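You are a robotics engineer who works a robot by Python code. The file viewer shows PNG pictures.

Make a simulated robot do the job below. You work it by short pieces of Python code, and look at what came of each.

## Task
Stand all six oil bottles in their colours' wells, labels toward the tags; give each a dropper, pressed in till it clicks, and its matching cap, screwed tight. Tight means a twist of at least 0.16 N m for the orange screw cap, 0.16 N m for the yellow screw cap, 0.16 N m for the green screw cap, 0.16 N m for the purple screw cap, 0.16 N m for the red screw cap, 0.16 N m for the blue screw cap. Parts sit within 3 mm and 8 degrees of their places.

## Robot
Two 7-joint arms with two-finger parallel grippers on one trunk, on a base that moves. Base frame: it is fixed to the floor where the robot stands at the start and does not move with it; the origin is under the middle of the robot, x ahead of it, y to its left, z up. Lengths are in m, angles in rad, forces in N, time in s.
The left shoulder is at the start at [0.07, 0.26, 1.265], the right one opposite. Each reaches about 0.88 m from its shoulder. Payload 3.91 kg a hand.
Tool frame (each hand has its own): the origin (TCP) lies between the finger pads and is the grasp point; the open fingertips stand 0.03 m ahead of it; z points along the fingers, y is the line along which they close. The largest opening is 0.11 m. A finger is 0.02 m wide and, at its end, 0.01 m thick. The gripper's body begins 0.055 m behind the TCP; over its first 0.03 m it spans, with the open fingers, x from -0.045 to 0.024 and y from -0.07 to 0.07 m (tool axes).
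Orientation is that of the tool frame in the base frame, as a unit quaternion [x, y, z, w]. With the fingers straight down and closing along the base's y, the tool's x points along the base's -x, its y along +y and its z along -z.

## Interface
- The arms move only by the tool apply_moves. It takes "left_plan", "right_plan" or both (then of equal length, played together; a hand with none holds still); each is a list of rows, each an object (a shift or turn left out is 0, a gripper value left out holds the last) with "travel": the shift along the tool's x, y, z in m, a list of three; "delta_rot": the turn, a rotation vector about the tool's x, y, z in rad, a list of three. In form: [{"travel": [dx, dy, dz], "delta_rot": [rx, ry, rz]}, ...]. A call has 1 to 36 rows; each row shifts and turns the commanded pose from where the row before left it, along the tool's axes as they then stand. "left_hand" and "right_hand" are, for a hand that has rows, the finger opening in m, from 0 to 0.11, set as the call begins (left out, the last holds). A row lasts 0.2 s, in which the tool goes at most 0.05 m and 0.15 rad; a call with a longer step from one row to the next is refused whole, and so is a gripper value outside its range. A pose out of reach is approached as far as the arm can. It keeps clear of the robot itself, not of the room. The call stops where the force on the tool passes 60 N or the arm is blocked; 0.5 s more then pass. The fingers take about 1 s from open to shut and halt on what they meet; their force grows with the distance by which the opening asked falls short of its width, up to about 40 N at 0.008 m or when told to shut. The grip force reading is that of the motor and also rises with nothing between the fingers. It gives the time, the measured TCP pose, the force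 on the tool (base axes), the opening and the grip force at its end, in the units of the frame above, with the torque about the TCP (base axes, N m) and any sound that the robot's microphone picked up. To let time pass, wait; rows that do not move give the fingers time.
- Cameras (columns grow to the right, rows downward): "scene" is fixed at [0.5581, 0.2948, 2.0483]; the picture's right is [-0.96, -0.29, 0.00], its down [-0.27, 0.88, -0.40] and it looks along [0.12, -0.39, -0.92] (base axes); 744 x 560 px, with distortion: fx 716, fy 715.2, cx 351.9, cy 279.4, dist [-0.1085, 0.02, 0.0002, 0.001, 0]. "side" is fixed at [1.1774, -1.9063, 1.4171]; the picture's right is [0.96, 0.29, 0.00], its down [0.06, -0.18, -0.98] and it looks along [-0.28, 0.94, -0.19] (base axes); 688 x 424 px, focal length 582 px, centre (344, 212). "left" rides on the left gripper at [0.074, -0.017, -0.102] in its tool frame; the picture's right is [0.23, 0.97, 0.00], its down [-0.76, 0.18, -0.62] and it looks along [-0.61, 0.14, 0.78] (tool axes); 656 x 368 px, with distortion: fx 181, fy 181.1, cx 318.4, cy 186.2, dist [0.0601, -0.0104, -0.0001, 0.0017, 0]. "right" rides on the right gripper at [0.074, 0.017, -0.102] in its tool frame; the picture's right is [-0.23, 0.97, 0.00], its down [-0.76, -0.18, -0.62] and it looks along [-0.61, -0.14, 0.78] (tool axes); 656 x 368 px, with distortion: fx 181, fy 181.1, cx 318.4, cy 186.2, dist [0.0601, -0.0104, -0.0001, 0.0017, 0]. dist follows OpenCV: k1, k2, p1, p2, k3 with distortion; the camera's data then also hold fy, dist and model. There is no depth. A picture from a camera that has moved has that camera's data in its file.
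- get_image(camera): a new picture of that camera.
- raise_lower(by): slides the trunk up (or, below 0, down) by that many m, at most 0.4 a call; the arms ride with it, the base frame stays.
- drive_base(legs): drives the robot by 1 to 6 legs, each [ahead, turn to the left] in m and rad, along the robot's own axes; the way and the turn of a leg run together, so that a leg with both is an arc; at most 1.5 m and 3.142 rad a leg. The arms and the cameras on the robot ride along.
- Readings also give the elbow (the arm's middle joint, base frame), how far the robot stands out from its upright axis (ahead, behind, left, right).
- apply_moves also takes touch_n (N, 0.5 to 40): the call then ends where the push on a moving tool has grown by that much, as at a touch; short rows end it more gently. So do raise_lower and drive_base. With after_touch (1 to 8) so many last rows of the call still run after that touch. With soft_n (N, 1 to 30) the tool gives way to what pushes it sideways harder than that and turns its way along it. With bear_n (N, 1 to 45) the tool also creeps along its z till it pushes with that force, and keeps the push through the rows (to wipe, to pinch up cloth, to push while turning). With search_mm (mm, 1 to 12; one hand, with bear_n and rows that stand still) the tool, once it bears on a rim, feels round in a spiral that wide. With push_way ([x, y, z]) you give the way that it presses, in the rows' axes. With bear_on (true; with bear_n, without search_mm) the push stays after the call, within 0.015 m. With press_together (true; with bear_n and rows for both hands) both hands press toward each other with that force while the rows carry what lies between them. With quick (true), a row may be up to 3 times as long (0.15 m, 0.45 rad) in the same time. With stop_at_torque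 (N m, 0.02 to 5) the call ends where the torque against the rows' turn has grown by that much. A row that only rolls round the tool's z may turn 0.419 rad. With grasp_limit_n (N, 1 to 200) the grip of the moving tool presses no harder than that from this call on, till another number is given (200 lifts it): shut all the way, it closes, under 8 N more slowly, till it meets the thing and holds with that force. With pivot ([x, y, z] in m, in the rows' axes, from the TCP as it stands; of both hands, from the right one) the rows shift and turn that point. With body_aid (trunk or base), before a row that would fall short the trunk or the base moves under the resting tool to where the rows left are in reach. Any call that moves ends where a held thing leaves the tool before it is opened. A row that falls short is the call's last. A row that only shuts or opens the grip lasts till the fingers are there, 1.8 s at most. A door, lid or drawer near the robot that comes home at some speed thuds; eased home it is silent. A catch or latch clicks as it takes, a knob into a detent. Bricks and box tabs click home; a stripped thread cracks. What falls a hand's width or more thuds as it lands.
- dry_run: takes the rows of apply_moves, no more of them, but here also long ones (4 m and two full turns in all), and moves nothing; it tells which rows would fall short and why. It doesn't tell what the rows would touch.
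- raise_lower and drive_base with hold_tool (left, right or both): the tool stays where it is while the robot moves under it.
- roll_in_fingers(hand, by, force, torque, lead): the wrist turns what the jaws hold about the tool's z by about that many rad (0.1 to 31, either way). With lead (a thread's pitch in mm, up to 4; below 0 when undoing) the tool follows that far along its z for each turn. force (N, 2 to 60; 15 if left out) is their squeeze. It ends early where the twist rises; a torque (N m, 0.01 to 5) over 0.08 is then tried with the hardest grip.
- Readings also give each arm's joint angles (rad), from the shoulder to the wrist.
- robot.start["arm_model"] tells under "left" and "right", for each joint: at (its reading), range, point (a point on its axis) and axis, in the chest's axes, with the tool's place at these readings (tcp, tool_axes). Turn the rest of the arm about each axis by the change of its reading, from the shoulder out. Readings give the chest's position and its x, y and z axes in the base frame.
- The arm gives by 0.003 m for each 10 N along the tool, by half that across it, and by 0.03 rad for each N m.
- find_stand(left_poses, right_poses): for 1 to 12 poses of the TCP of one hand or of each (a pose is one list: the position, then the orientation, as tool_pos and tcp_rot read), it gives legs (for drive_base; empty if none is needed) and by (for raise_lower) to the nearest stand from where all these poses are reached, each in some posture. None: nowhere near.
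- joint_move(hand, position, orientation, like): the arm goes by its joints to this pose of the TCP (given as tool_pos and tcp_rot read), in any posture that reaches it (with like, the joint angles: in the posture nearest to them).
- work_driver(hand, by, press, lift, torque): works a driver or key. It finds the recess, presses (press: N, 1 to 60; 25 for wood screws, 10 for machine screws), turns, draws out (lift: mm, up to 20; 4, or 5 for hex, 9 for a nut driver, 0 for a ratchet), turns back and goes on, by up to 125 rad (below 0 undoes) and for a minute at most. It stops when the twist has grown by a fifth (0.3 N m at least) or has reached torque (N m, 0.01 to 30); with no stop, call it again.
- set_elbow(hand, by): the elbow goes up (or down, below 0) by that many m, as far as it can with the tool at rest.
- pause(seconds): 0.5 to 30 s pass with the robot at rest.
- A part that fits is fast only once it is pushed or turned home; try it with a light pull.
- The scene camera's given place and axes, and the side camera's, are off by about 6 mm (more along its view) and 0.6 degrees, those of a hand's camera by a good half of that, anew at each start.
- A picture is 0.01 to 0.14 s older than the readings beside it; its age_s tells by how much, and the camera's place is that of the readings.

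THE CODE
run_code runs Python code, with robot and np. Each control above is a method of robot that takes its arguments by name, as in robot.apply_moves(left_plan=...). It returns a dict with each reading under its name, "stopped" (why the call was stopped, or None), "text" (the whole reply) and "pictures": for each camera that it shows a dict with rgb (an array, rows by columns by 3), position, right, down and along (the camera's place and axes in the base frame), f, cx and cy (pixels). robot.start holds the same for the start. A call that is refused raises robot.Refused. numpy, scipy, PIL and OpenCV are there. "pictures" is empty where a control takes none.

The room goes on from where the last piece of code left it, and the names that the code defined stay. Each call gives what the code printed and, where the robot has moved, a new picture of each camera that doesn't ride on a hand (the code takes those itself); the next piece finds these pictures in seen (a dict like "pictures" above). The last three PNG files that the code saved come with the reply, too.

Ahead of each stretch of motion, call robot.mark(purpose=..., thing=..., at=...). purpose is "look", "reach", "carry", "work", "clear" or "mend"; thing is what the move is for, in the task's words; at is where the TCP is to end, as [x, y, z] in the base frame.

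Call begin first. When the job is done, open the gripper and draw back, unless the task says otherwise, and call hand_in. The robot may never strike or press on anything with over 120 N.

Request:
begin()

```text
The code runs in /workdir/runs/start0.
time: 0.0
left_tool_pos: [0.3816, 0.072, 1.1427]
left_tcp_rot: [-0.001, 1.0, 0.0, -0.001]
left_force: [-0.2, -0.1, -0.1]
left_torque: [-0.01, -0.03, -0.04]
left_gripper_width: 0.1101
left_finger_force: 0.1
left_joint angles: [2.18, 0.201, -1.773, 2.194, -1.148, 0.438, -2.684]
left_elbow: [0.3806, 0.3057, 1.4786]
right_tool_pos: [0.3378, -0.1877, 1.16]
right_tcp_rot: [0.0, 1.0, 0.0, 0.001]
right_force: [0.0, -0.2, 0.0]
right_torque: [0.02, 0.02, 0.0]
right_gripper_width: 0.11
right_finger_force: 0.0
right_joint angles: [2.236, 0.543, -1.698, 2.51, -1.22, 0.506, -2.691]
right_elbow: [0.3407, -0.4284, 1.4756]
trunk travel left (down, up): [-0.775, 0.165]
robot x, y, heading: [0.0004, 0.0015, 0.0]
stands out: [0.46, 0.284, 0.379, 0.499]
chest position: [-0.0005, -0.0006, 1.2641]
chest axes: [[1.0, 0.0, -0.0002], [0.0, 1.0, 0.0001], [0.0002, -0.0001, 1.0]]
at 0 s; pictures: scene, side
```

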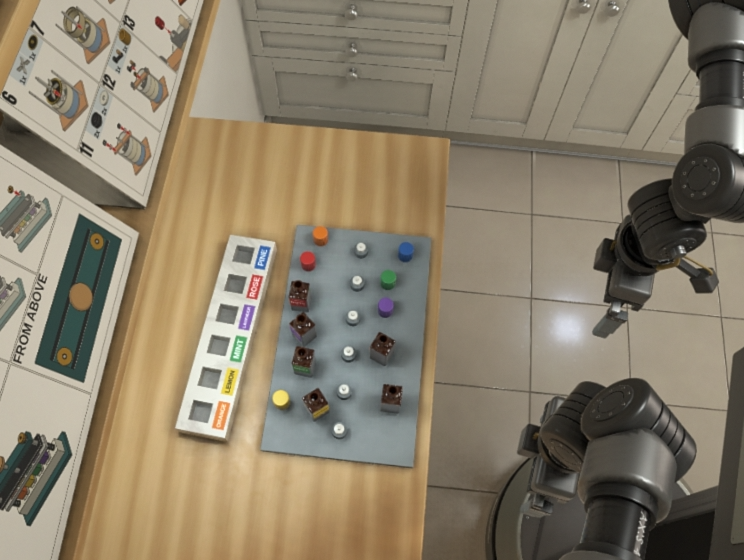

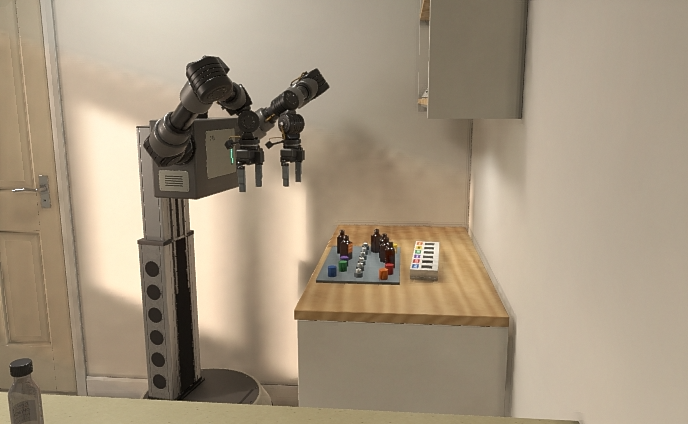

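```python
import cv2, json
from PIL import Image
print(robot.start.keys())
print(robot.start['text'])
print(robot.start['arm_model'])
P=robot.start['pictures']
for k,v in P.items():
    print(k,{a:(b if a!='rgb' else b.shape) for a,b in v.items()})
im=P['scene']['rgb']
Image.fromarray(im[205:485,160:450]).resize((1160,1120),Image.LANCZOS).save('a.png')
im=P['side']['rgb']
Image.fromarray(im[210:300,300:460]).resize((1280,720),Image.LANCZOS).save('b.png')
l=robot.get_image(camera='left'); r=robot.get_image(camera='right')
print(l.keys(), l['text'])
print({a:(b if a!='rgb' else b.shape) for a,b in l['pictures']['left'].items()})
Image.fromarray(np.vstack([l['pictures']['left']['rgb'],r['pictures']['right']['rgb']])).resize((1312,1472),Image.LANCZOS).save('c.png')
```

```text
dict_keys(['stopped', 'text', 'time', 'left_tool_pos', 'left_tcp_rot', 'left_force', 'left_torque', 'left_gripper_width', 'left_finger_force', 'left_joint angles', 'left_elbow', 'right_tool_pos', 'right_tcp_rot', 'right_force', 'right_torque', 'right_gripper_width', 'right_finger_force', 'right_joint angles', 'right_elbow', 'trunk travel left (down, up)', 'robot x, y, heading', 'stands out', 'chest position', 'chest axes', 'pictures', 'arm_model'])
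time: 0.0
left_tool_pos: [0.3816, 0.072, 1.1427]
left_tcp_rot: [-0.001, 1.0, 0.0, -0.001]
left_force: [-0.2, -0.1, -0.1]
left_torque: [-0.01, -0.03, -0.04]
left_gripper_width: 0.1101
left_finger_force: 0.1
left_joint angles: [2.18, 0.201, -1.773, 2.194, -1.148, 0.438, -2.684]
left_elbow: [0.3806, 0.3057, 1.4786]
right_tool_pos: [0.3378, -0.1877, 1.16]
right_tcp_rot: [0.0, 1.0, 0.0, 0.001]
right_force: [0.0, -0.2, 0.0]
right_torque: [0.02, 0.02, 0.0]
right_gripper_width: 0.11
right_finger_force: 0.0
right_joint angles: [2.236, 0.543, -1.698, 2.51, -1.22, 0.506, -2.691]
right_elbow: [0.3407, -0.4284, 1.4756]
trunk travel left (down, up): [-0.775, 0.165]
robot x, y, heading: [0.0004, 0.0015, 0.0]
stands out: [0.46, 0.284, 0.379, 0.499]
chest position: [-0.0005, -0.0006, 1.2641]
chest axes: [[1.0, 0.0, -0.0002], [0.0, 1.0, 0.0001], [0.0002, -0.0001, 1.0]]
{'left': {'at': [2.18061, 0.20036, -1.77395, 2.19388, -1.1479, 0.4379, -2.68484], 'range': [[-1.15192, 2.96706], [-0.40143, 2.56563], [-2.56563, 2.56563], [0.03491, 2.51327], [-1.46608, 1.46608], [-2.00713, 2.00713], [-3.00197, 3.00197]], 'point': [[0.0698, 0.1879, 0.0001], [0.0698, 0.2602, 0.0001], [0.161, 0.2828, 0.0638], [0.3823, 0.3058, 0.2108], [0.3506, 0.0856, 0.1378], [0.3802, 0.0711, 0.0676], [0.3802, 0.071, 0.0126]], 'axis': [[0.0, -1.0, 0.0001], [-0.5728, 0.0001, 0.8197], [-0.8033, -0.199, -0.5614], [0.5281, 0.1977, -0.8258], [-0.813, 0.3985, -0.4245], [0.4403, 0.8978, -0.0004], [-0.0002, 0.0005, 1.0]], 'slides': [False, False, False, False, False, False, False], 'tcp': [0.3802, 0.071, -0.1224], 'tool_axes': [[-1.0, -0.0008, -0.0002], [-0.0008, 1.0, -0.0005], [0.0002, -0.0005, -1.0]]}, 'right': {'at': [2.23577, 0.54315, -1.69838, 2.50996, -1.22033, 0.50527, -2.6906], 'range': [[-1.15192, 2.96706], [-0.40143, 2.56563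], [-2.56563, 2.56563], [0.03491, 2.51327], [-1.46608, 1.46608], [-2.00713, 2.00713], [-3.00197, 3.00197]], 'point': [[0.0698, -0.1877, 0.0001], [0.0698, -0.2601, 0.0001], [0.1463, -0.3187, 0.0601], [0.3396, -0.4293, 0.2067], [0.3039, -0.2044, 0.1525], [0.3378, -0.1879, 0.0847], [0.3379, -0.1877, 0.0297]], 'axis': [[0.0, -1.0, 0.0001], [0.6172, -0.0001, -0.7868], [0.6736, -0.5169, 0.5284], [-0.5604, 0.109, 0.821], [0.7867, 0.3801, 0.4865], [-0.4357, 0.9001, 0.0013], [0.0019, 0.0023, -1.0]], 'slides': [False, False, False, False, False, False, False], 'tcp': [0.3382, -0.1874, -0.1053], 'tool_axes': [[-1.0, 0.0002, -0.0019], [0.0002, 1.0, 0.0023], [0.0019, 0.0023, -1.0]]}}
scene {'position': array([0.5581, 0.2948, 2.0483]), 'right': array([-0.9571, -0.2896,  0.    ]), 'down': array([-0.2651,  0.8762, -0.4024]), 'along': array([ 0.1165, -0.3851, -0.9155]), 'f': 716.0, 'cx': 351.9, 'cy': 279.4, 'fy': 715.2, 'dist': array([-0.1085,  0.02  ,  0.0002,  0.001 ,  0.    ]), 'model': 'radial', 'age_s': 0.12, 'rgb': (560, 744, 3)}
right {'position': array([ 0.2651, -0.1712,  1.2594]), 'right': array([0.2269, 0.9739, 0.0025]), 'down': array([ 0.7608, -0.1788,  0.6238]), 'along': array([ 0.6081, -0.1397, -0.7815]), 'f': 181.0, 'cx': 318.4, 'cy': 186.2, 'fy': 181.1, 'dist': array([ 0.0601, -0.0104, -0.0001,  0.0017,  0.    ]), 'model': 'radial', 'age_s': 0.042, 'rgb': (368, 656, 3)}
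left {'position': array([0.3071, 0.0523, 1.244 ]), 'right': array([-2.289e-01,  9.735e-01, -1.000e-04]), 'down': array([0.76  , 0.1788, 0.6248]), 'along': array([ 0.6082,  0.143 , -0.7808]), 'f': 181.0, 'cx': 318.4, 'cy': 186.2, 'fy': 181.1, 'dist': array([ 0.0601, -0.0104, -0.0001,  0.0017,  0.    ]), 'model': 'radial', 'age_s': 0.036, 'rgb': (368, 656, 3)}
side {'position': array([ 1.1774, -1.9063,  1.4171]), 'right': array([0.9575, 0.2883, 0.    ]), 'down': array([ 0.0551, -0.1832, -0.9815]), 'along': array([-0.283 ,  0.9399, -0.1913]), 'f': 582.5, 'cx': 344.0, 'cy': 212.0, 'age_s': 0.116, 'rgb': (424, 688, 3)}
dict_keys(['stopped', 'text', 'taken', 'pictures']) taken
{'position': array([0.3071, 0.0523, 1.244 ]), 'right': array([-2.289e-01,  9.735e-01, -1.000e-04]), 'down': array([0.76  , 0.1788, 0.6248]), 'along': array([ 0.6082,  0.143 , -0.7808]), 'f': 181.0, 'cx': 318.4, 'cy': 186.2, 'fy': 181.1, 'dist': array([ 0.0601, -0.0104, -0.0001,  0.0017,  0.    ]), 'model': 'radial', 'age_s': 0.036, 'rgb': (368, 656, 3)}
at 0 s; pictures: a.png, b.png, c.png
```

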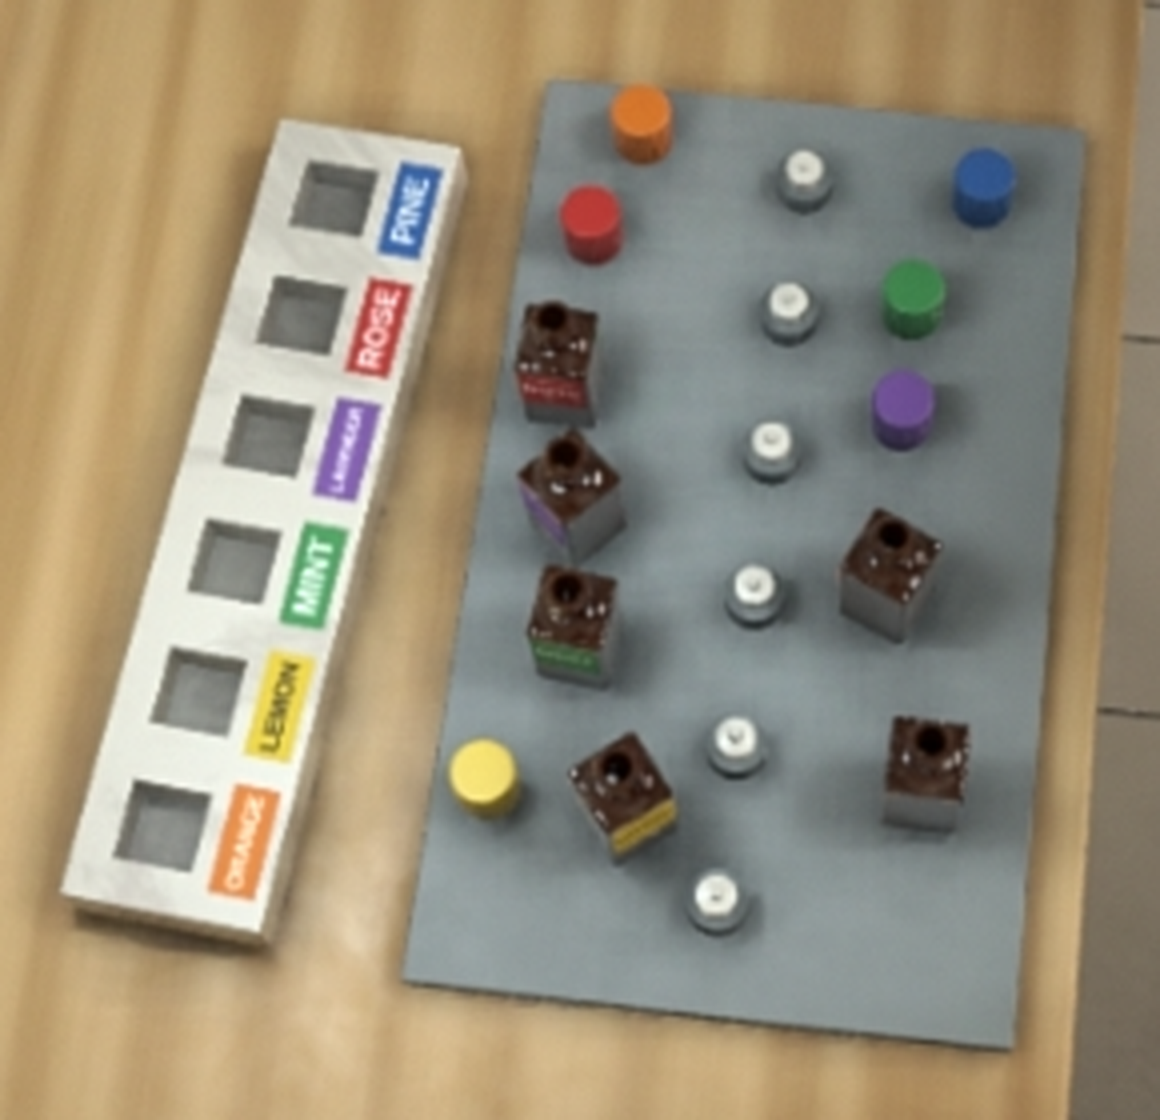

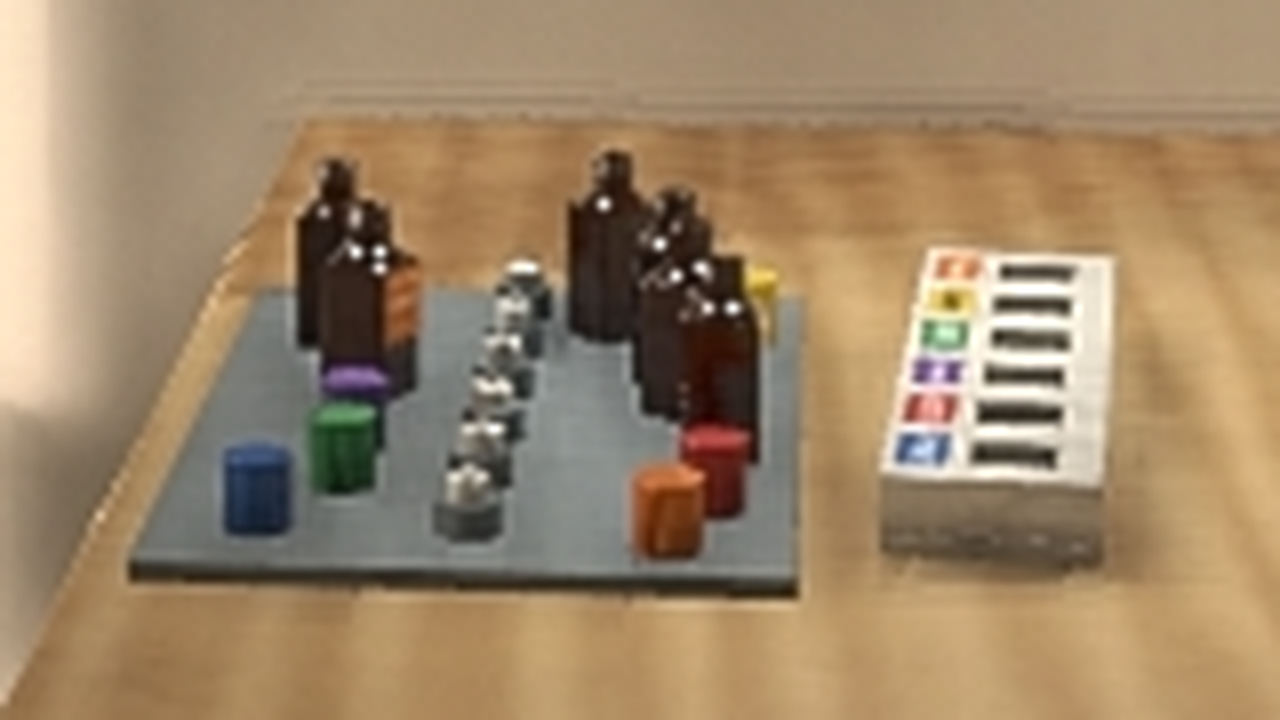

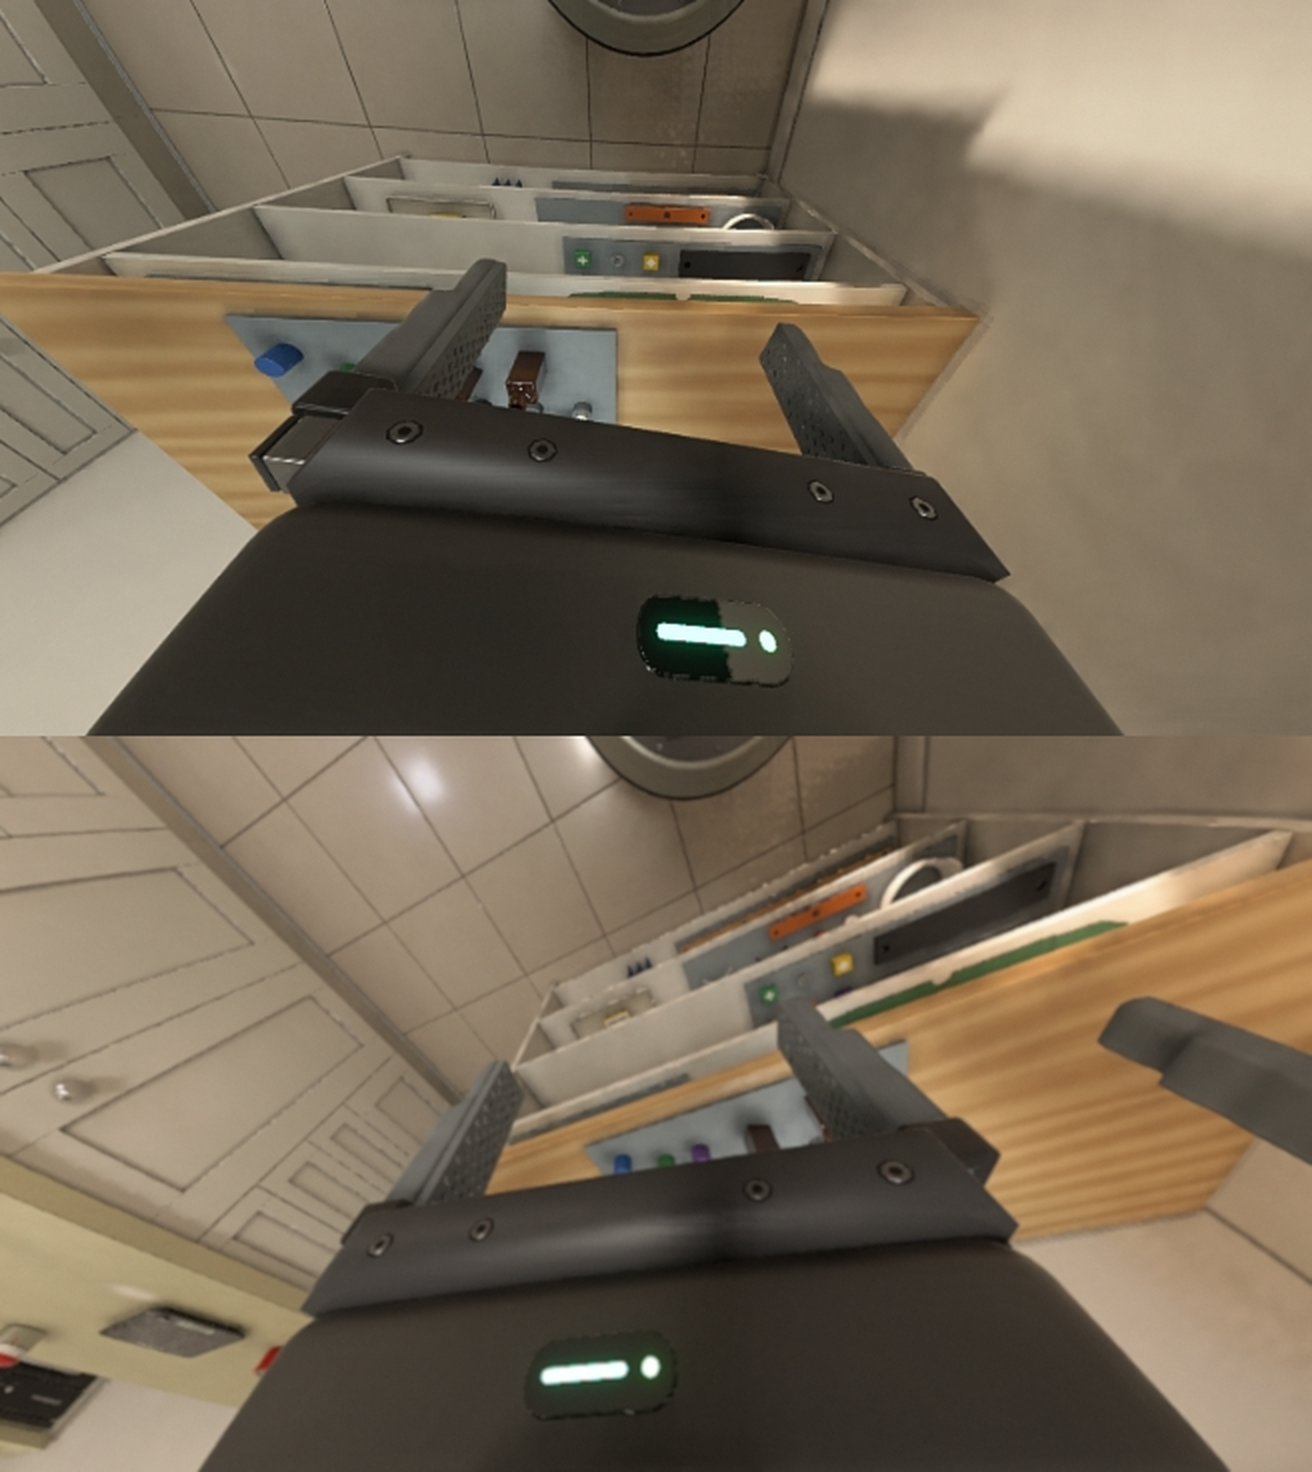

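```python
from scipy.spatial.transform import Rotation as Rot
from scipy.optimize import least_squares
np.set_printoptions(precision=4,suppress=True,linewidth=160)
def camR(c):
    M=np.array([c['right'],c['down'],c['along']],float)
    U,_,Vt=np.linalg.svd(M); return U@Vt
def Kd(c):
    K=np.array([[c['f'],0,c['cx']],[0,c.get('fy',c['f']),c['cy']],[0,0,1.]])
    return K,np.array(c.get('dist',np.zeros(5)),float)
def proj(c,X):
    X=np.atleast_2d(np.array(X,float))
    K,d=Kd(c); Y=(X-c['position'])@camR(c).T
    x=Y[:,0]/Y[:,2]; y=Y[:,1]/Y[:,2]; r2=x*x+y*y
    k=1+d[0]*r2+d[1]*r2**2+d[4]*r2**3
    xd=x*k+2*d[2]*x*y+d[3]*(r2+2*x*x); yd=y*k+d[2]*(r2+2*y*y)+2*d[3]*x*y
    return np.c_[K[0,0]*xd+K[0,2],K[1,1]*yd+K[1,2]]
def ray(c,uv):
    K,d=Kd(c)
    p=cv2.undistortPointsIter(np.array(uv,float).reshape(-1,1,2),K,d,None,None,(3,100,1e-10)).reshape(-1,2)
    v=np.c_[p,np.ones(len(p))]@camR(c)
    return v/np.linalg.norm(v,axis=1,keepdims=True)
def onz(c,uv,z):
    v=ray(c,uv); t=(z-c['position'][2])/v[:,2]
    return c['position']+v*t[:,None]
def tri(obs):
    A=np.zeros((3,3));b=np.zeros(3)
    for c,uv in obs:
        v=ray(c,uv)[0]; M=np.eye(3)-np.outer(v,v); A+=M; b+=M@c['position']
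    X=np.linalg.solve(A,b)
    return X,[np.round(proj(c,X)[0]-uv,1) for c,uv in obs]
S0=P['scene'];D0=P['side'];L0=l['pictures']['left'];R0=r['pictures']['right']
sa=lambda x,y:np.array([160+(x+.5)/4-.5,205+(y+.5)/4-.5])
sb=lambda x,y:np.array([300+(x+.5)/8-.5,210+(y+.5)/8-.5])
pairs={'mat_nr':((1086,131),(130,563)),'mat_fr':((547,79),(800,580)),'mat_fl':((403,980),(805,297)),'mat_nl':((1013,1046),(255,288)),
'rack_nr':((461,148),(882,474)),'rack_fr':((281,119),(1104,483)),'rack_fl':((62,892),(1117,257)),'rack_nl':((265,933),(930,247)),
'blue':((984,176),(258,452)),'orange':((641,112),(668,472)),'red':((591,211),(716,434)),'green':((914,287),(343,411)),'purple':((904,396),(356,375)),
'd1':((803,168),(470,472)),'d6':((716,893),(522,266)),
'b_red':((553,316),(722,262)),'b_yel':((616,768),(613,155)),'b_x':((931,740),(337,162)),'b_or':((893,531),(368,204))}
for k,(a,b) in pairs.items():
    print(k,*tri([(S0,sa(*a)),(D0,sb(*b))]))
print(tri([(S0,sa(1086,131)),(L0,np.array([225,315])/2)]))
print(tri([(S0,sa(1013,1046)),(L0,np.array([617,330])/2)]))
print(tri([(S0,sa(984,176)),(L0,np.array([270,366])/2)]))
for uv in [(449,139),(191,118),(425,559)]:
    print(onz(S0,uv,0.85))
for uv in [(521,118),(428,118),(421,104),(470,119)]:
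    print(ray(D0,uv))
```

```text
mat_nr [ 0.6006 -0.3162  0.8798] [array([-4.8,  0.3]), array([-2.9, -0.3])]
mat_fr [ 0.8472 -0.2716  0.8802] [array([-5.4, -0.6]), array([-3.4,  0.3])]
mat_fl [0.7691 0.1379 0.8819] [array([-4.9, -0.5]), array([-2.1,  0.3])]
mat_nl [0.5223 0.0912 0.8808] [array([-3.,  0.]), array([-1.3, -0.1])]
rack_nr [ 0.8669 -0.2149  0.9062] [array([-5.7, -0.8]), array([-3.4,  0.4])]
rack_fr [ 0.9499 -0.2058  0.9065] [array([-5.7, -1.1]), array([-3.4,  0.7])]
rack_fl [0.9092 0.1488 0.9072] [array([-5.2, -0.8]), array([-2.3,  0.5])]
rack_nl [0.8249 0.1402 0.9084] [array([-5.6, -0.7]), array([-2.5,  0.4])]
blue [ 0.6363 -0.2654  0.9116] [array([-4.3,  0.1]), array([-2.5, -0.2])]
orange [ 0.793  -0.2522  0.9121] [array([-5.1, -0.4]), array([-3. ,  0.2])]
red [ 0.7993 -0.1989  0.9126] [array([-5.5, -0.5]), array([-3.1,  0.2])]
green [ 0.6516 -0.2044  0.9124] [array([-4.5,  0. ]), array([-2.5, -0.1])]
purple [ 0.6418 -0.1539  0.9131] [array([-4.6,  0. ]), array([-2.4, -0.1])]
d1 [ 0.7156 -0.2493  0.9053] [array([-4.7, -0.1]), array([-2.7, -0. ])]
d6 [0.6543 0.071  0.9052] [array([-3.7, -0.1]), array([-1.6,  0. ])]
b_red [ 0.7871 -0.127   0.9633] [array([-4.7, -0.4]), array([-2.4,  0.2])]
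b_yel [0.7014 0.0473 0.9645] [array([-4. , -0.2]), array([-1.8,  0.1])]
b_x [0.5878 0.0016 0.9645] [array([-4.1,  0. ]), array([-1.8, -0.1])]
b_or [ 0.6253 -0.0763  0.9657] [array([-3.9,  0. ]), array([-1.9, -0.1])]
(array([ 0.5909, -0.3048,  0.9096]), [array([ 0.4, -0.4]), array([0.8, 0.2])])
(array([0.5206, 0.0863, 0.8965]), [array([-0.4, -4.2]), array([ 2.9, -0.6])])
(array([ 0.6264, -0.259 ,  0.9352]), [array([ 1.1, -1.2]), array([1.9, 0.3])])
[[ 0.6131 -0.5619  0.85  ]]
[[ 1.1325 -0.4608  0.85  ]]
[[0.4598 0.2206 0.85  ]]
[[-0.0009  0.9995 -0.0311]]
[[-0.1503  0.9881 -0.0322]]
[[-0.1625  0.9867 -0.0091]]
[[-0.0818  0.9961 -0.0334]]
at 0 s; pictures: none, as the robot has not moved
```

```python
def crop(c,x0,y0,x1,y1,s,name=None,pts=None,gamma=1.0,grid=True):
    im=c['rgb'][y0:y1,x0:x1]
    if gamma!=1: im=(255*(im/255.)**gamma).astype(np.uint8)
    im=np.array(Image.fromarray(im).resize(((x1-x0)*s,(y1-y0)*s),Image.LANCZOS))
    if pts is not None:
        for p in pts:
            q=((np.array(p)-[x0,y0]+.5)*s-.5)
            if np.all(np.abs(q)<1e4): cv2.circle(im,(int(round(q[0])),int(round(q[1]))),2,(0,255,255),-1)
    if grid:
        st=10 if s>=5 else 20 if s>=3 else 50
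        for x in range((x0//st+1)*st,x1,st):
            u=int((x-x0+.5)*s-.5); cv2.line(im,(u,0),(u,8),(255,0,0),1); cv2.putText(im,str(x),(u-12,20),0,0.4,(255,0,0),1)
        for y in range((y0//st+1)*st,y1,st):
            u=int((y-y0+.5)*s-.5); cv2.line(im,(0,u),(8,u),(255,0,0),1); cv2.putText(im,str(y),(10,u+4),0,0.4,(255,0,0),1)
    if name: Image.fromarray(im).save(name)
    return im
def tips(st,h):
    p=np.array(st[h+'_tool_pos']);R=Rot.from_quat(st[h+'_tcp_rot']).as_matrix();w=st[h+'_gripper_width']/2
    return np.array([p+R@[x,s*(w+y),0.03] for s in(-1,1) for x in(-.01,.01) for y in (0,.01)])
st=robot.start
T=np.vstack([tips(st,'left'),tips(st,'right')])
crop(S0,480,180,744,560,3,'a.png',proj(S0,T),gamma=.7);
crop(D0,220,120,320,210,10,'b.png',proj(D0,T),gamma=.7);
crop(D0,120,0,560,424,3,'c.png',gamma=.7);
print(onz(L0,np.array([978,316])/2,0.87), onz(S0,[(488,535),(505,485),(540,458)],0.2))
print(onz(L0,np.array([(655,55),(550,0),(745,0)])/2,0.1))
```

```text
[[0.4308 0.477  0.87  ]] [[ 0.2711  0.0816  0.2   ]
 [ 0.2574 -0.0498  0.2   ]
 [ 0.1849 -0.142   0.2   ]]
[[ 0.2684  0.0856  0.1   ]
 [ 0.2385 -0.1581  0.1   ]
 [ 0.1434  0.2523  0.1   ]]
at 0 s; pictures: a.png, b.png, c.png
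```

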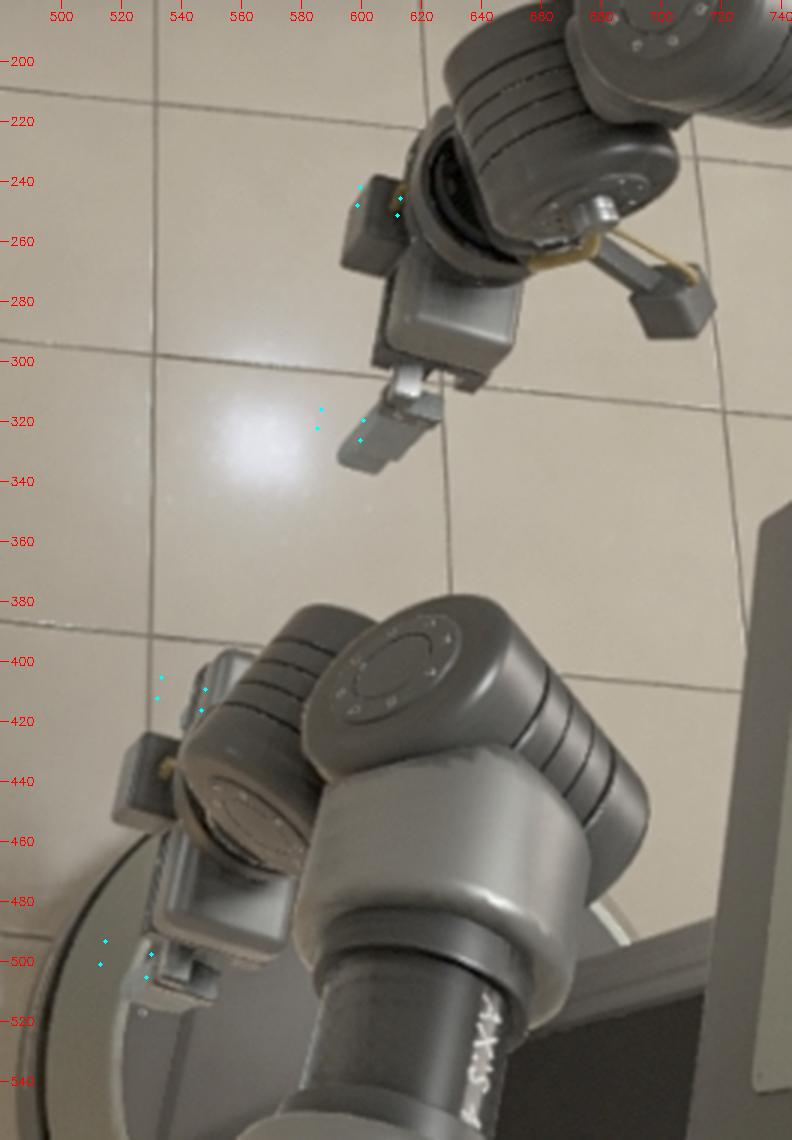

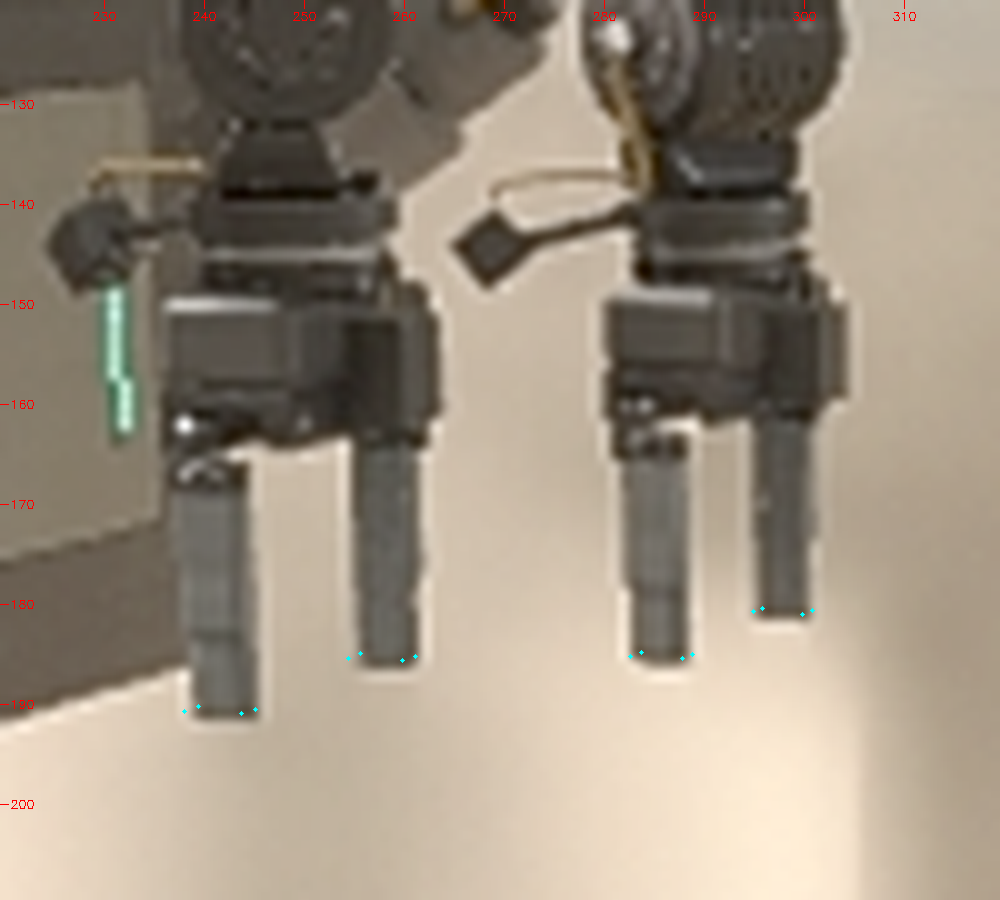

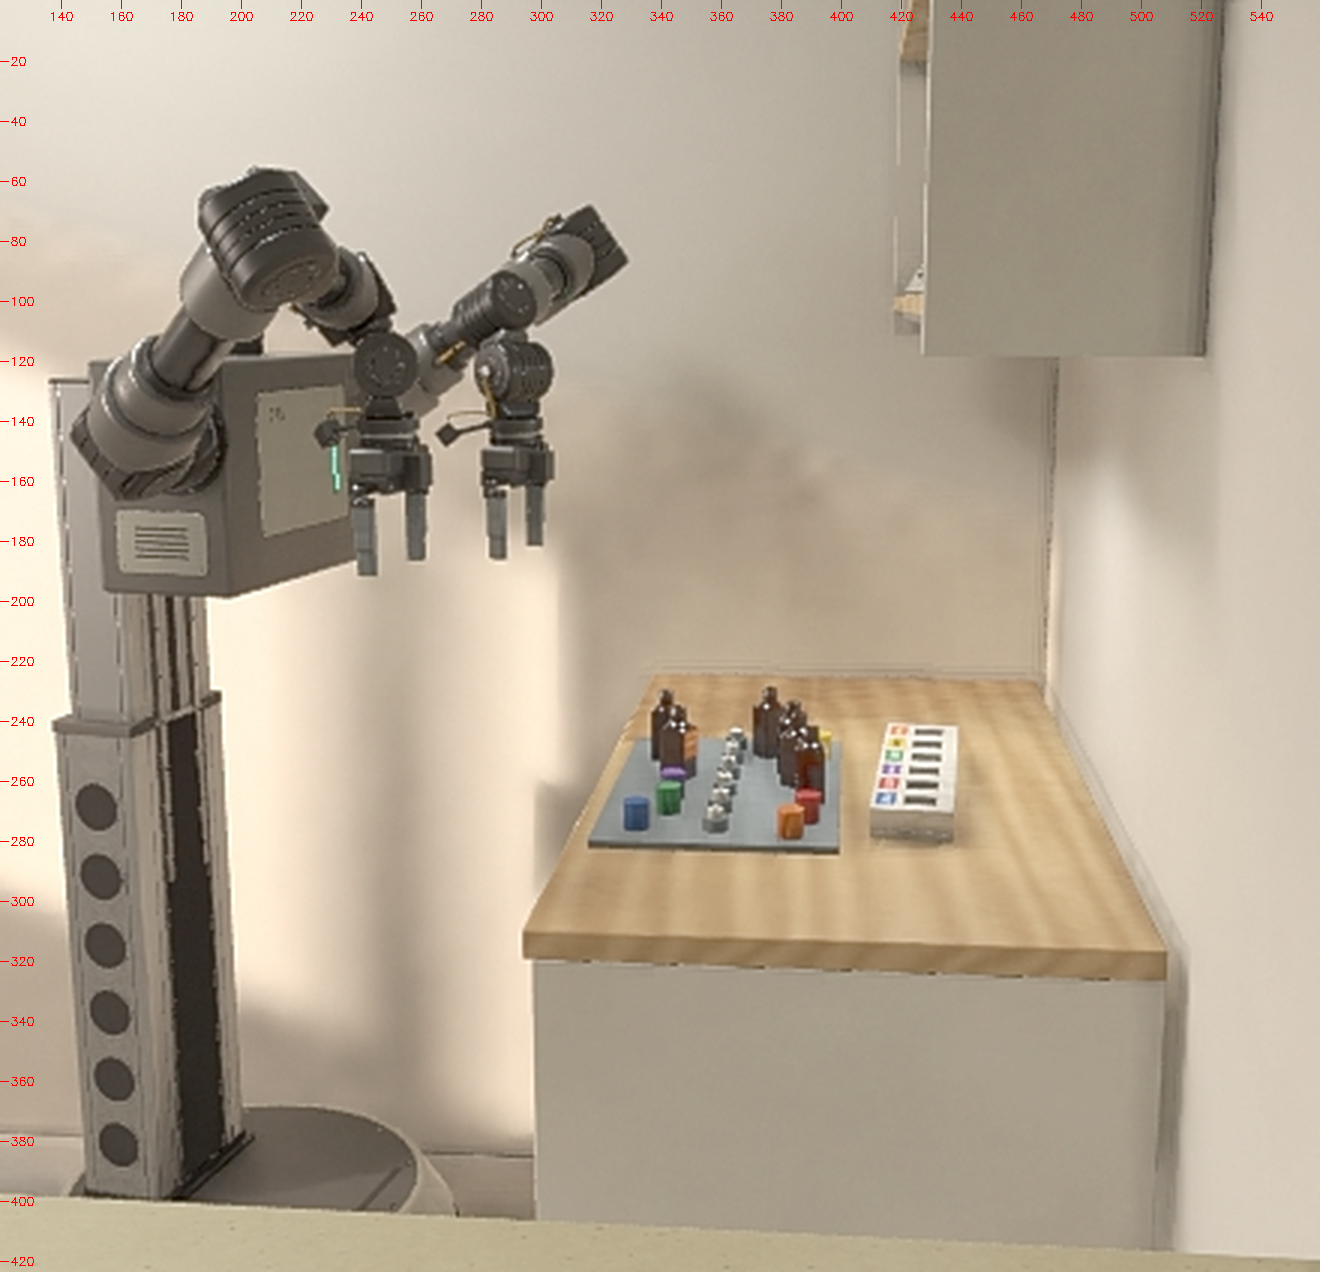

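```python
def corr(c,p):
    # p: rotvec (camera axes), shift (camera axes)
    R=camR(c); R2=Rot.from_rotvec(p[:3]).as_matrix()@R
    d=dict(c); d['right'],d['down'],d['along']=R2; d['position']=np.array(c['position'])+R.T@p[3:6]
    return d
CAL={k:np.zeros(6) for k in('scene','side','left','right')}
obs=[]
for k,(a,b) in pairs.items():
    obs+= [(k,'scene',S0,sa(*a),.5),(k,'side',D0,sb(*b),.5)]
obs+=[('mat_nr','left',L0,np.array([225,315])/2,.7),('mat_nl','left',L0,np.array([617,330])/2,.7),('blue','left',L0,np.array([270,366])/2,.7),
      ('mat_nr','right',R0,np.array([583,1143-736])/2,.7),('mat_nl','right',R0,np.array([908,1041-736])/2,.7),
      ('ctr_nr','scene',S0,np.array([450,139]),.7),('ctr_nr','side',D0,np.array([294,309.5]),.7),
      ('ctr_nl','left',L0,np.array([978,316])/2,1),('ctr_nl','side',D0,np.array([337,224.5]),1),
      ('ctr_fr','scene',S0,np.array([191,118]),30),('ctr_fr','side',D0,np.array([508,316.5]),30)]
def tp(st,h,v):
    return np.array(st[h+'_tool_pos'])+Rot.from_quat(st[h+'_tcp_rot']).apply(v)
fixed=[(tp(st,'right',[0,.065,.03]),'scene',S0,np.array([598.3,335.3]),1.),(tp(st,'left',[0,.065,.03]),'scene',S0,np.array([527.5,513]),2.),
       (tp(st,'right',[0,-.06,.03]),'side',D0,np.array([242.1,191.1]),.4),(tp(st,'right',[0,.06,.03]),'side',D0,np.array([258.2,186.1]),.4),
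       (tp(st,'left',[0,-.06,.03]),'side',D0,np.array([285.6,185.7]),.4),(tp(st,'left',[0,.06,.03]),'side',D0,np.array([297.8,181.1]),.4)]
def BA(obs,fixed,extra=None,verbose=True):
    names=sorted({o[0] for o in obs}); ix={n:i for i,n in enumerate(names)}
    cams=list(CAL)
    X0=np.array([tri([(corr(o[2],CAL[o[1]]),o[3]) for o in obs if o[0]==n])[0] for n in names])
    x0=np.r_[np.concatenate([CAL[c] for c in cams]),X0.ravel()]
    sig=np.concatenate([[.007]*3+[.005]*3]*2+[[.004]*3+[.003]*3]*2)
    groups={}
    for o in obs: groups.setdefault(id(o[2]),[]).append(o)
    def f(x,ret=False):
        cal={c:x[6*i:6*i+6] for i,c in enumerate(cams)}; X=x[24:].reshape(-1,3)
        r=[];info=[]
        for g in groups.values():
            c=corr(g[0][2],cal[g[0][1]]); e=proj(c,X[[ix[o[0]] for o in g]])-np.array([o[3] for o in g])
            r.append((e/np.array([o[4] for o in g])[:,None]).ravel()); info+=[(o[0],o[1],ee) for o,ee in zip(g,e)]
        for Xw,cn,c,uv,s in fixed:
            e=proj(corr(c,cal[cn]),Xw)[0]-uv; r.append(e/s); info.append(('fix',cn,e))
        r.append(x[:24]/sig)
        if extra: r.append(extra({n:X[ix[n]] for n in names}))
        return info if ret else np.concatenate(r)
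    s=least_squares(f,x0,loss='soft_l1',x_scale=0.001)
    cal={c:s.x[6*i:6*i+6] for i,c in enumerate(cams)}; X={n:s.x[24:].reshape(-1,3)[ix[n]] for n in names}
    if verbose:
        for c in cams: print(c,np.degrees(cal[c][:3]),cal[c][3:]*1000)
        for n,cn,e in f(s.x,True):
            if np.abs(e).max()>1: print('res',n,cn,e)
    return cal,X
cal,X=BA(obs,fixed)
CAL.update(cal)
for n in X: print(n,X[n])
Sc=corr(S0,CAL['scene']);Dc=corr(D0,CAL['side'])
# wall cabinet: its near side lies in about the plane of the counter's right end
n=X['ctr_nl']-X['ctr_nr']; n[2]=0; n/=np.linalg.norm(n); print('along counter',n,np.degrees(np.arctan2(-n[0],n[1])))
for uv in [(427,118),(521,118),(508,316.5)]:
    v=ray(Dc,uv)[0]; t=(X['ctr_nr']-Dc['position'])@n/(v@n); print(Dc['position']+t*v)
print('cab front from scene', onz(Sc,[(147,205),(207,0),(137,232),(60,500)],1.38))
```

```text
scene [-0.4139  0.5753  0.2891] [ 0.0622 -5.9939 -4.9835]
side [-0.0393 -0.093  -0.5115] [-5.0923  1.3322 -0.2337]
left [-0.0257 -0.0311 -0.0464] [-0.6978 -0.4731  1.7857]
right [ 0.0764 -0.0044  0.1744] [-0.1802  0.719  -1.0035]
res ctr_fr scene [-3.7188 -1.1117]
res ctr_fr side [-4.4911  1.6777]
res mat_nr right [-0.0049  1.6771]
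res fix scene [-1.2058  0.2777]
b_or [ 0.6335 -0.0884  0.9686]
b_red [ 0.7954 -0.1385  0.966 ]
b_x [ 0.5952 -0.0102  0.9673]
b_yel [0.709  0.0367 0.9667]
blue [ 0.6452 -0.2796  0.9158]
ctr_fr [ 1.1572 -0.4627  0.87  ]
ctr_nl [0.429  0.4674 0.8768]
ctr_nr [ 0.6297 -0.5603  0.8764]
d1 [ 0.7244 -0.2625  0.9092]
d6 [0.662  0.0601 0.9079]
green [ 0.6602 -0.2177  0.9163]
mat_fl [0.7756 0.1281 0.8839]
mat_fr [ 0.8556 -0.284   0.884 ]
mat_nl [0.5307 0.0799 0.8849]
mat_nr [ 0.6096 -0.3306  0.8845]
orange [ 0.8015 -0.2648  0.9158]
purple [ 0.65   -0.1668  0.9167]
rack_fl [0.916  0.1405 0.9086]
rack_fr [ 0.958  -0.2166  0.9097]
rack_nl [0.8307 0.1309 0.9099]
rack_nr [ 0.8749 -0.2267  0.9095]
red [ 0.8073 -0.2112  0.9159]
along counter [-0.1917  0.9814  0.    ] 11.053651856700816
[ 0.9598 -0.4959  1.3691]
[ 1.1758 -0.4537  1.3679]
[ 1.1678 -0.4552  0.8727]
cab front from scene [[ 0.8958 -0.0153  1.38  ]
 [ 0.9503 -0.3182  1.38  ]
 [ 0.8924  0.0188  1.38  ]
 [ 0.8473  0.3004  1.38  ]]
at 0 s; pictures: none, as the robot has not moved
```

```python
Lc=corr(L0,CAL['left'])
for uv in [(826,0),(775,150),(405,155),(770,175)]:
    p=onz(Lc,np.array(uv)/2,0.0)[0]; print(p,'wall off',p@n,'d',p@[.9814,.1917,0])
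AM=robot.start['arm_model']
def fk(h,q):
    m=AM[h]; R=np.eye(3); t=np.zeros(3); pts=[];ax=[]
    for i in range(7):
        p=np.array(m['point'][i]); a=np.array(m['axis'][i]); a=a/np.linalg.norm(a)
        pts.append(R@p+t); ax.append(R@a)
        Ri=Rot.from_rotvec(a*(q[i]-m['at'][i])).as_matrix()
        t=R@(p-Ri@p)+t; R=R@Ri
    return R@np.array(m['tcp'])+t, R@np.array(m['tool_axes']).T, np.array(pts), np.array(ax)
def Rdown(psi):
    return Rot.from_euler('z',psi)*Rot.from_quat([0,1,0,0])
def rel_rows(p0,R0,poses):
    rows=[]
    for p,R in poses:
        rows.append({'travel':R0.inv().apply(np.array(p)-p0).tolist(),'delta_rot':(R0.inv()*R).as_rotvec().tolist()})
        p0=np.array(p);R0=R
    return rows
def tochest(p,psi,base,dz=0):
    q=Rot.from_euler('z',-base[2]).apply(np.array(p)-[base[0],base[1],0]); q[2]-=dz
    return q,Rdown(psi-base[2])
base=(0.2,-0.135,-0.6)
W=[(0.595,-0.01,1.04,15),(0.595,-0.01,.955,15),(0.7,-0.05,1.04,90),(0.915,-0.186,1.02,7),(0.915,-0.186,.95,7),(0.915,-0.186,1.02,97),(0.915,-0.186,1.02,187),(0.88,.105,1.02,187),(0.88,.105,.95,97),(0.88,.105,.95,7),(0.88,.105,.95,-45),(0.645,-0.28,.93,7)]
p0=np.array(st['left_tool_pos']);R0_=Rot.from_quat(st['left_tcp_rot'])
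d=robot.dry_run(left_plan=rel_rows(p0,R0_,[tochest(w[:3],np.radians(w[3]),base) for w in W]))
print(d)
print(robot.find_stand(left_poses=[list(w[:3])+Rdown(np.radians(w[3])).as_quat().tolist() for w in W]))
```

```text
[0.0901 0.4542 0.    ] wall off 0.4284977496057479 d 0.17546163648391533
[0.3824 0.4801 0.    ] wall off 0.39785810475230127 d 0.467316107335358
[ 0.6435 -0.5596  0.    ] wall off -0.6725722244123107 d 0.5242127824773277
[0.4432 0.4957 0.    ] wall off 0.40155228445728136 d 0.5300261445345207
{'stopped': None, 'text': 'left hand would fall short: row 1, 2, 3, 4, 5, 10, 11, 12 (row 1: joint 4 at its end (1 is at the shoulder); short by 0.191 m and 0.541 rad; another posture of the arm reaches the last pose; with body_aid the robot looks for a place from which the rows are in reach)', 'left hand would fall short': 'row 1, 2, 3, 4, 5, 10, 11, 12 (row 1: joint 4 at its end (1 is at the shoulder); short by 0.191 m and 0.541 rad; another posture of the arm reaches the last pose; with body_aid the robot looks for a place from which the rows are in reach)', 'pictures': {}}
{'stopped': None, 'text': 'legs: [[0.0, -0.983], [0.5408, 0.0], [0.0, 0.983]]\nby: -0.1', 'legs': [[0.0, -0.983], [0.5408, 0.0], [0.0, 0.983]], 'by': -0.1, 'pictures': {}}
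at 0 s; pictures: scene, side
```

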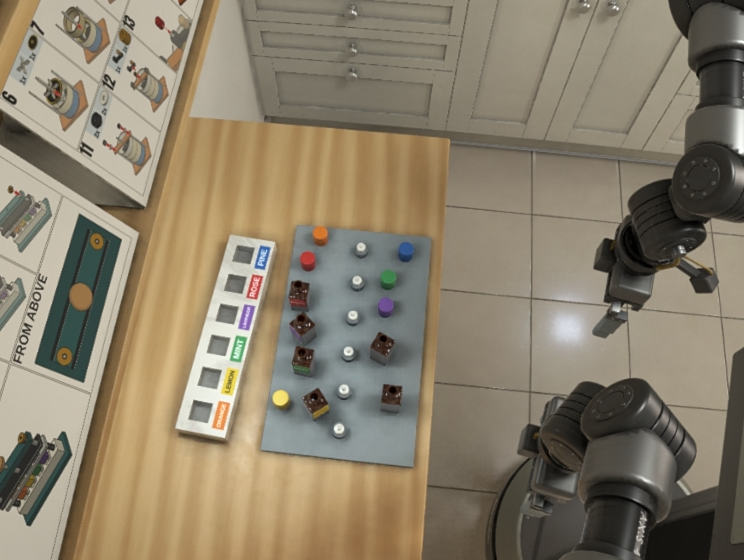

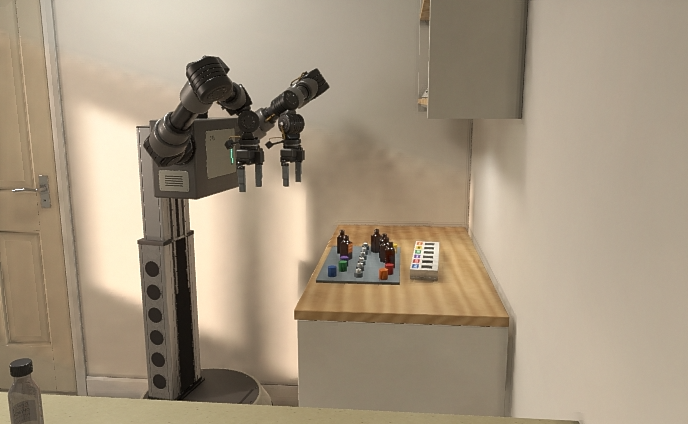

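```python
import time
def fk_fast(h,q):
    m=AMn[h]; R=np.eye(3); t=np.zeros(3); pts=np.zeros((7,3));ax=np.zeros((7,3))
    for i in range(7):
        p=m['p'][i]; a=m['a'][i]; pts[i]=R@p+t; ax[i]=R@a
        th=q[i]-m['at'][i]; Ri=np.eye(3)+np.sin(th)*m['K'][i]+(1-np.cos(th))*m['K2'][i]
        t=R@(p-Ri@p)+t; R=R@Ri
    return R@m['tcp']+t,R@m['T'],pts,ax
AMn={}
for h in AM:
    m=AM[h]; a=np.array(m['axis']); a/=np.linalg.norm(a,axis=1,keepdims=True)
    K=[np.array([[0,-v[2],v[1]],[v[2],0,-v[0]],[-v[1],v[0],0]]) for v in a]
    AMn[h]=dict(p=np.array(m['point']),a=a,at=np.array(m['at']),K=K,K2=[k@k for k in K],tcp=np.array(m['tcp']),T=np.array(m['tool_axes']).T,rng=np.array(m['range']))
def ikdown(h,p,q0,it=60,marg=0.08):
    m=AMn[h]; q=np.array(q0,float); lo=m['rng'][:6,0]+marg; hi=m['rng'][:6,1]-marg
    for k in range(it):
        t,R,pts,ax=fk_fast(h,q)
        e=np.r_[p-t,0.3*np.cross(R[:,2],[0,0,-1])[:2]]
        if np.abs(e).max()<2e-4: break
        J=np.vstack([np.cross(ax[:6],t-pts[:6]).T,0.3*ax[:6,:2].T])
        free=np.ones(6,bool)
        for _ in range(3):
            Jf=J*free; dq=Jf.T@np.linalg.solve(Jf@Jf.T+2e-4*np.eye(5),e)
            bad=((q[:6]<=lo)&(dq<0))|((q[:6]>=hi)&(dq>0))
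            if not bad.any(): break
            free&=~bad
        dq*=min(1,0.25/np.abs(dq).max())
        q[:6]=np.clip(q[:6]+dq,lo,hi)
    return q,np.abs(e).max(),pts,R
q0=AMn['left']['at']
for z in (-0.12,-0.22,-0.32,-0.42):
    print('z rel shoulder',z)
    ys=np.arange(0.6,-0.21,-0.05); print('   y ',' '.join('%4d'%round(y*100) for y in ys))
    for x in np.arange(0.75,0.19,-0.05):
        row=[]
        for y in ys:
            q,e,pts,R=ikdown('left',np.array([x,y,z]),q0)
            row.append('%4d'%round(100*(pts[4][2]-z)) if e<1e-3 else '   .')
        print('%.2f '%x,' '.join(row))
```

```text
z rel shoulder -0.12
   y    60   55   50   45   40   35   30   25   20   15   10    5    0   -5  -10  -15  -20
0.75     .    .    .    .    .    .    .    .    .    .    .    .    .    .    .    .    .
0.70     .    .    .    .    .    .    .    .    .    .    .    .    .    .    .    .    .
0.65     .    .    .    .   25   25   25   25   25   25   25   24    .    .    .    .    .
0.60     .    .   25   25   26   26   26   26   26   26   25   25   25    .    .    .    .
0.55     .   26   26   26   26   26   26   26   26   26   26   26   25   25    .    .    .
0.50     .    .   26   26   26   26   26   26   26   26   26   26   26   25   25    .    .
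0.45     .    .    .   26   26   26   26   26   26   26   26   26   26   26   25    .    .
0.40     .    .    .   26   26   26   26   26   26   26   26   26   26   26   26    .    .
0.35     .    .    .    .   26    .    .    .    .   26   26   26   26   26   26    .    .
0.30     .    .    .    .    .    .    .    .    .    .    .   26   26   26   26    .    .
0.25     .    .    .    .    .    .    .    .    .    .    .    .   26   26   26    .    .
0.20     .    .    .    .    .    .    .    .    .    .    .    .    .   26    .    .    .
z rel shoulder -0.22
   y    60   55   50   45   40   35   30   25   20   15   10    5    0   -5  -10  -15  -20
0.75     .    .    .    .    .    .    .    .    .    .    .    .    .    .    .    .    .
0.70     .    .    .    .    .    .   24   25   24    .    .    .    .    .    .    .    .
0.65     .    .   25   26   26   26   26   26   26   26   26   25   24    .    .    .    .
0.60    25   26   26   26   26   26   26   26   26   26   26   26   26    .    .    .    .
0.55    26   26   26   26   26   26   26   26   26   26   26   26   26   26    .    .    .
0.50    26   26   27   27   27   27   27   27   27   27   26   26   26   26   26    .    .
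0.45    26   27   27   27   27   27   27   27   27   27   27   27   26   26   26    .    .
0.40     .    .   27   27   27   27   27   27   27   27   27   27   27   26   26    .    .
0.35     .    .    .   27   27    .    .    .    .    .   27   27   27   27   26    .    .
0.30     .    .    .    .    .    .    .    .    .    .    .   27   27   27    .    .    .
0.25     .    .    .    .    .    .    .    .    .    .    .    .   27   27    .    .    .
0.20    27    .    .    .    .    .    .    .    .    .    .    .    .    .    .    .    .
z rel shoulder -0.32
   y    60   55   50   45   40   35   30   25   20   15   10    5    0   -5  -10  -15  -20
0.75     .    .    .    .    .    .    .    .    .    .    .    .    .    .    .    .    .
0.70     .    .    .    .    .   24   25   25   25    .    .    .    .    .    .    .    .
0.65     .    .   25   26   26   26   26   26   26   26   26   26    .    .    .    .    .
0.60    25   26   26   26   26   27   27   27   27   26   26   26   26    .    .    .    .
0.55    26   26   27   27   27   27   27   27   27   27   27   27   26   26    .    .    .
0.50    27   27   27   27   27   27   27   27   27   27   27   27   27   27   27    .    .
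0.45    27   27   27   27   27   27   27   27   27   27   27   27   27   27   27    .    .
0.40    27   27   27   27   27   27   27   27   27   27   27   27   27   27   27    .    .
0.35    27   27   27   27   27   27   27   27   27   27   27   27   27   27   27    .    .
0.30    27   27   27   27    .    .    .    .    .    .   27   27   27   27    .    .    .
0.25    27   27   27    .    .    .    .    .    .    .    .   26   27    .    .    .    .
0.20    27   27    .    .    .    .    .    .    .    .    .    .    .    .    .    .    .
z rel shoulder -0.42
   y    60   55   50   45   40   35   30   25   20   15   10    5    0   -5  -10  -15  -20
0.75     .    .    .    .    .    .    .    .    .    .    .    .    .    .    .    .    .
0.70     .    .    .    .    .    .    .    .    .    .    .    .    .    .    .    .    .
0.65     .    .    .   25   26   26   26   26   26   26   26   25    .    .    .    .    .
0.60     .   26   26   26   27   27   27   27   27   27   27   26   26    .    .    .    .
0.55    26   26   27   27   27   27   27   27   27   27   27   27   27   26    .    .    .
0.50    26   27   27   27   27   27   27   27   27   27   27   27   27   27    .    .    .
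0.45    27   27   27   27   27   27   27   27   27   27   27   27   27   27   27    .    .
0.40    27   27   27   27   27   26   26   26   26   26   27   27   27   27   27    .    .
0.35    27   27   27   26   26   26   26   26   26   26   26   26   27   27   27    .    .
0.30    27   27   26   26   26   26   26   25   26   26   26   26   26   27    .    .    .
0.25    27   26   26   26   25   25    .    .    .   25   26   26   26   26    .    .    .
0.20    26   26   26   25    .    .    .    .    .    .   25   26    .    .    .    .    .
at 0 s; pictures: none, as the robot has not moved
```

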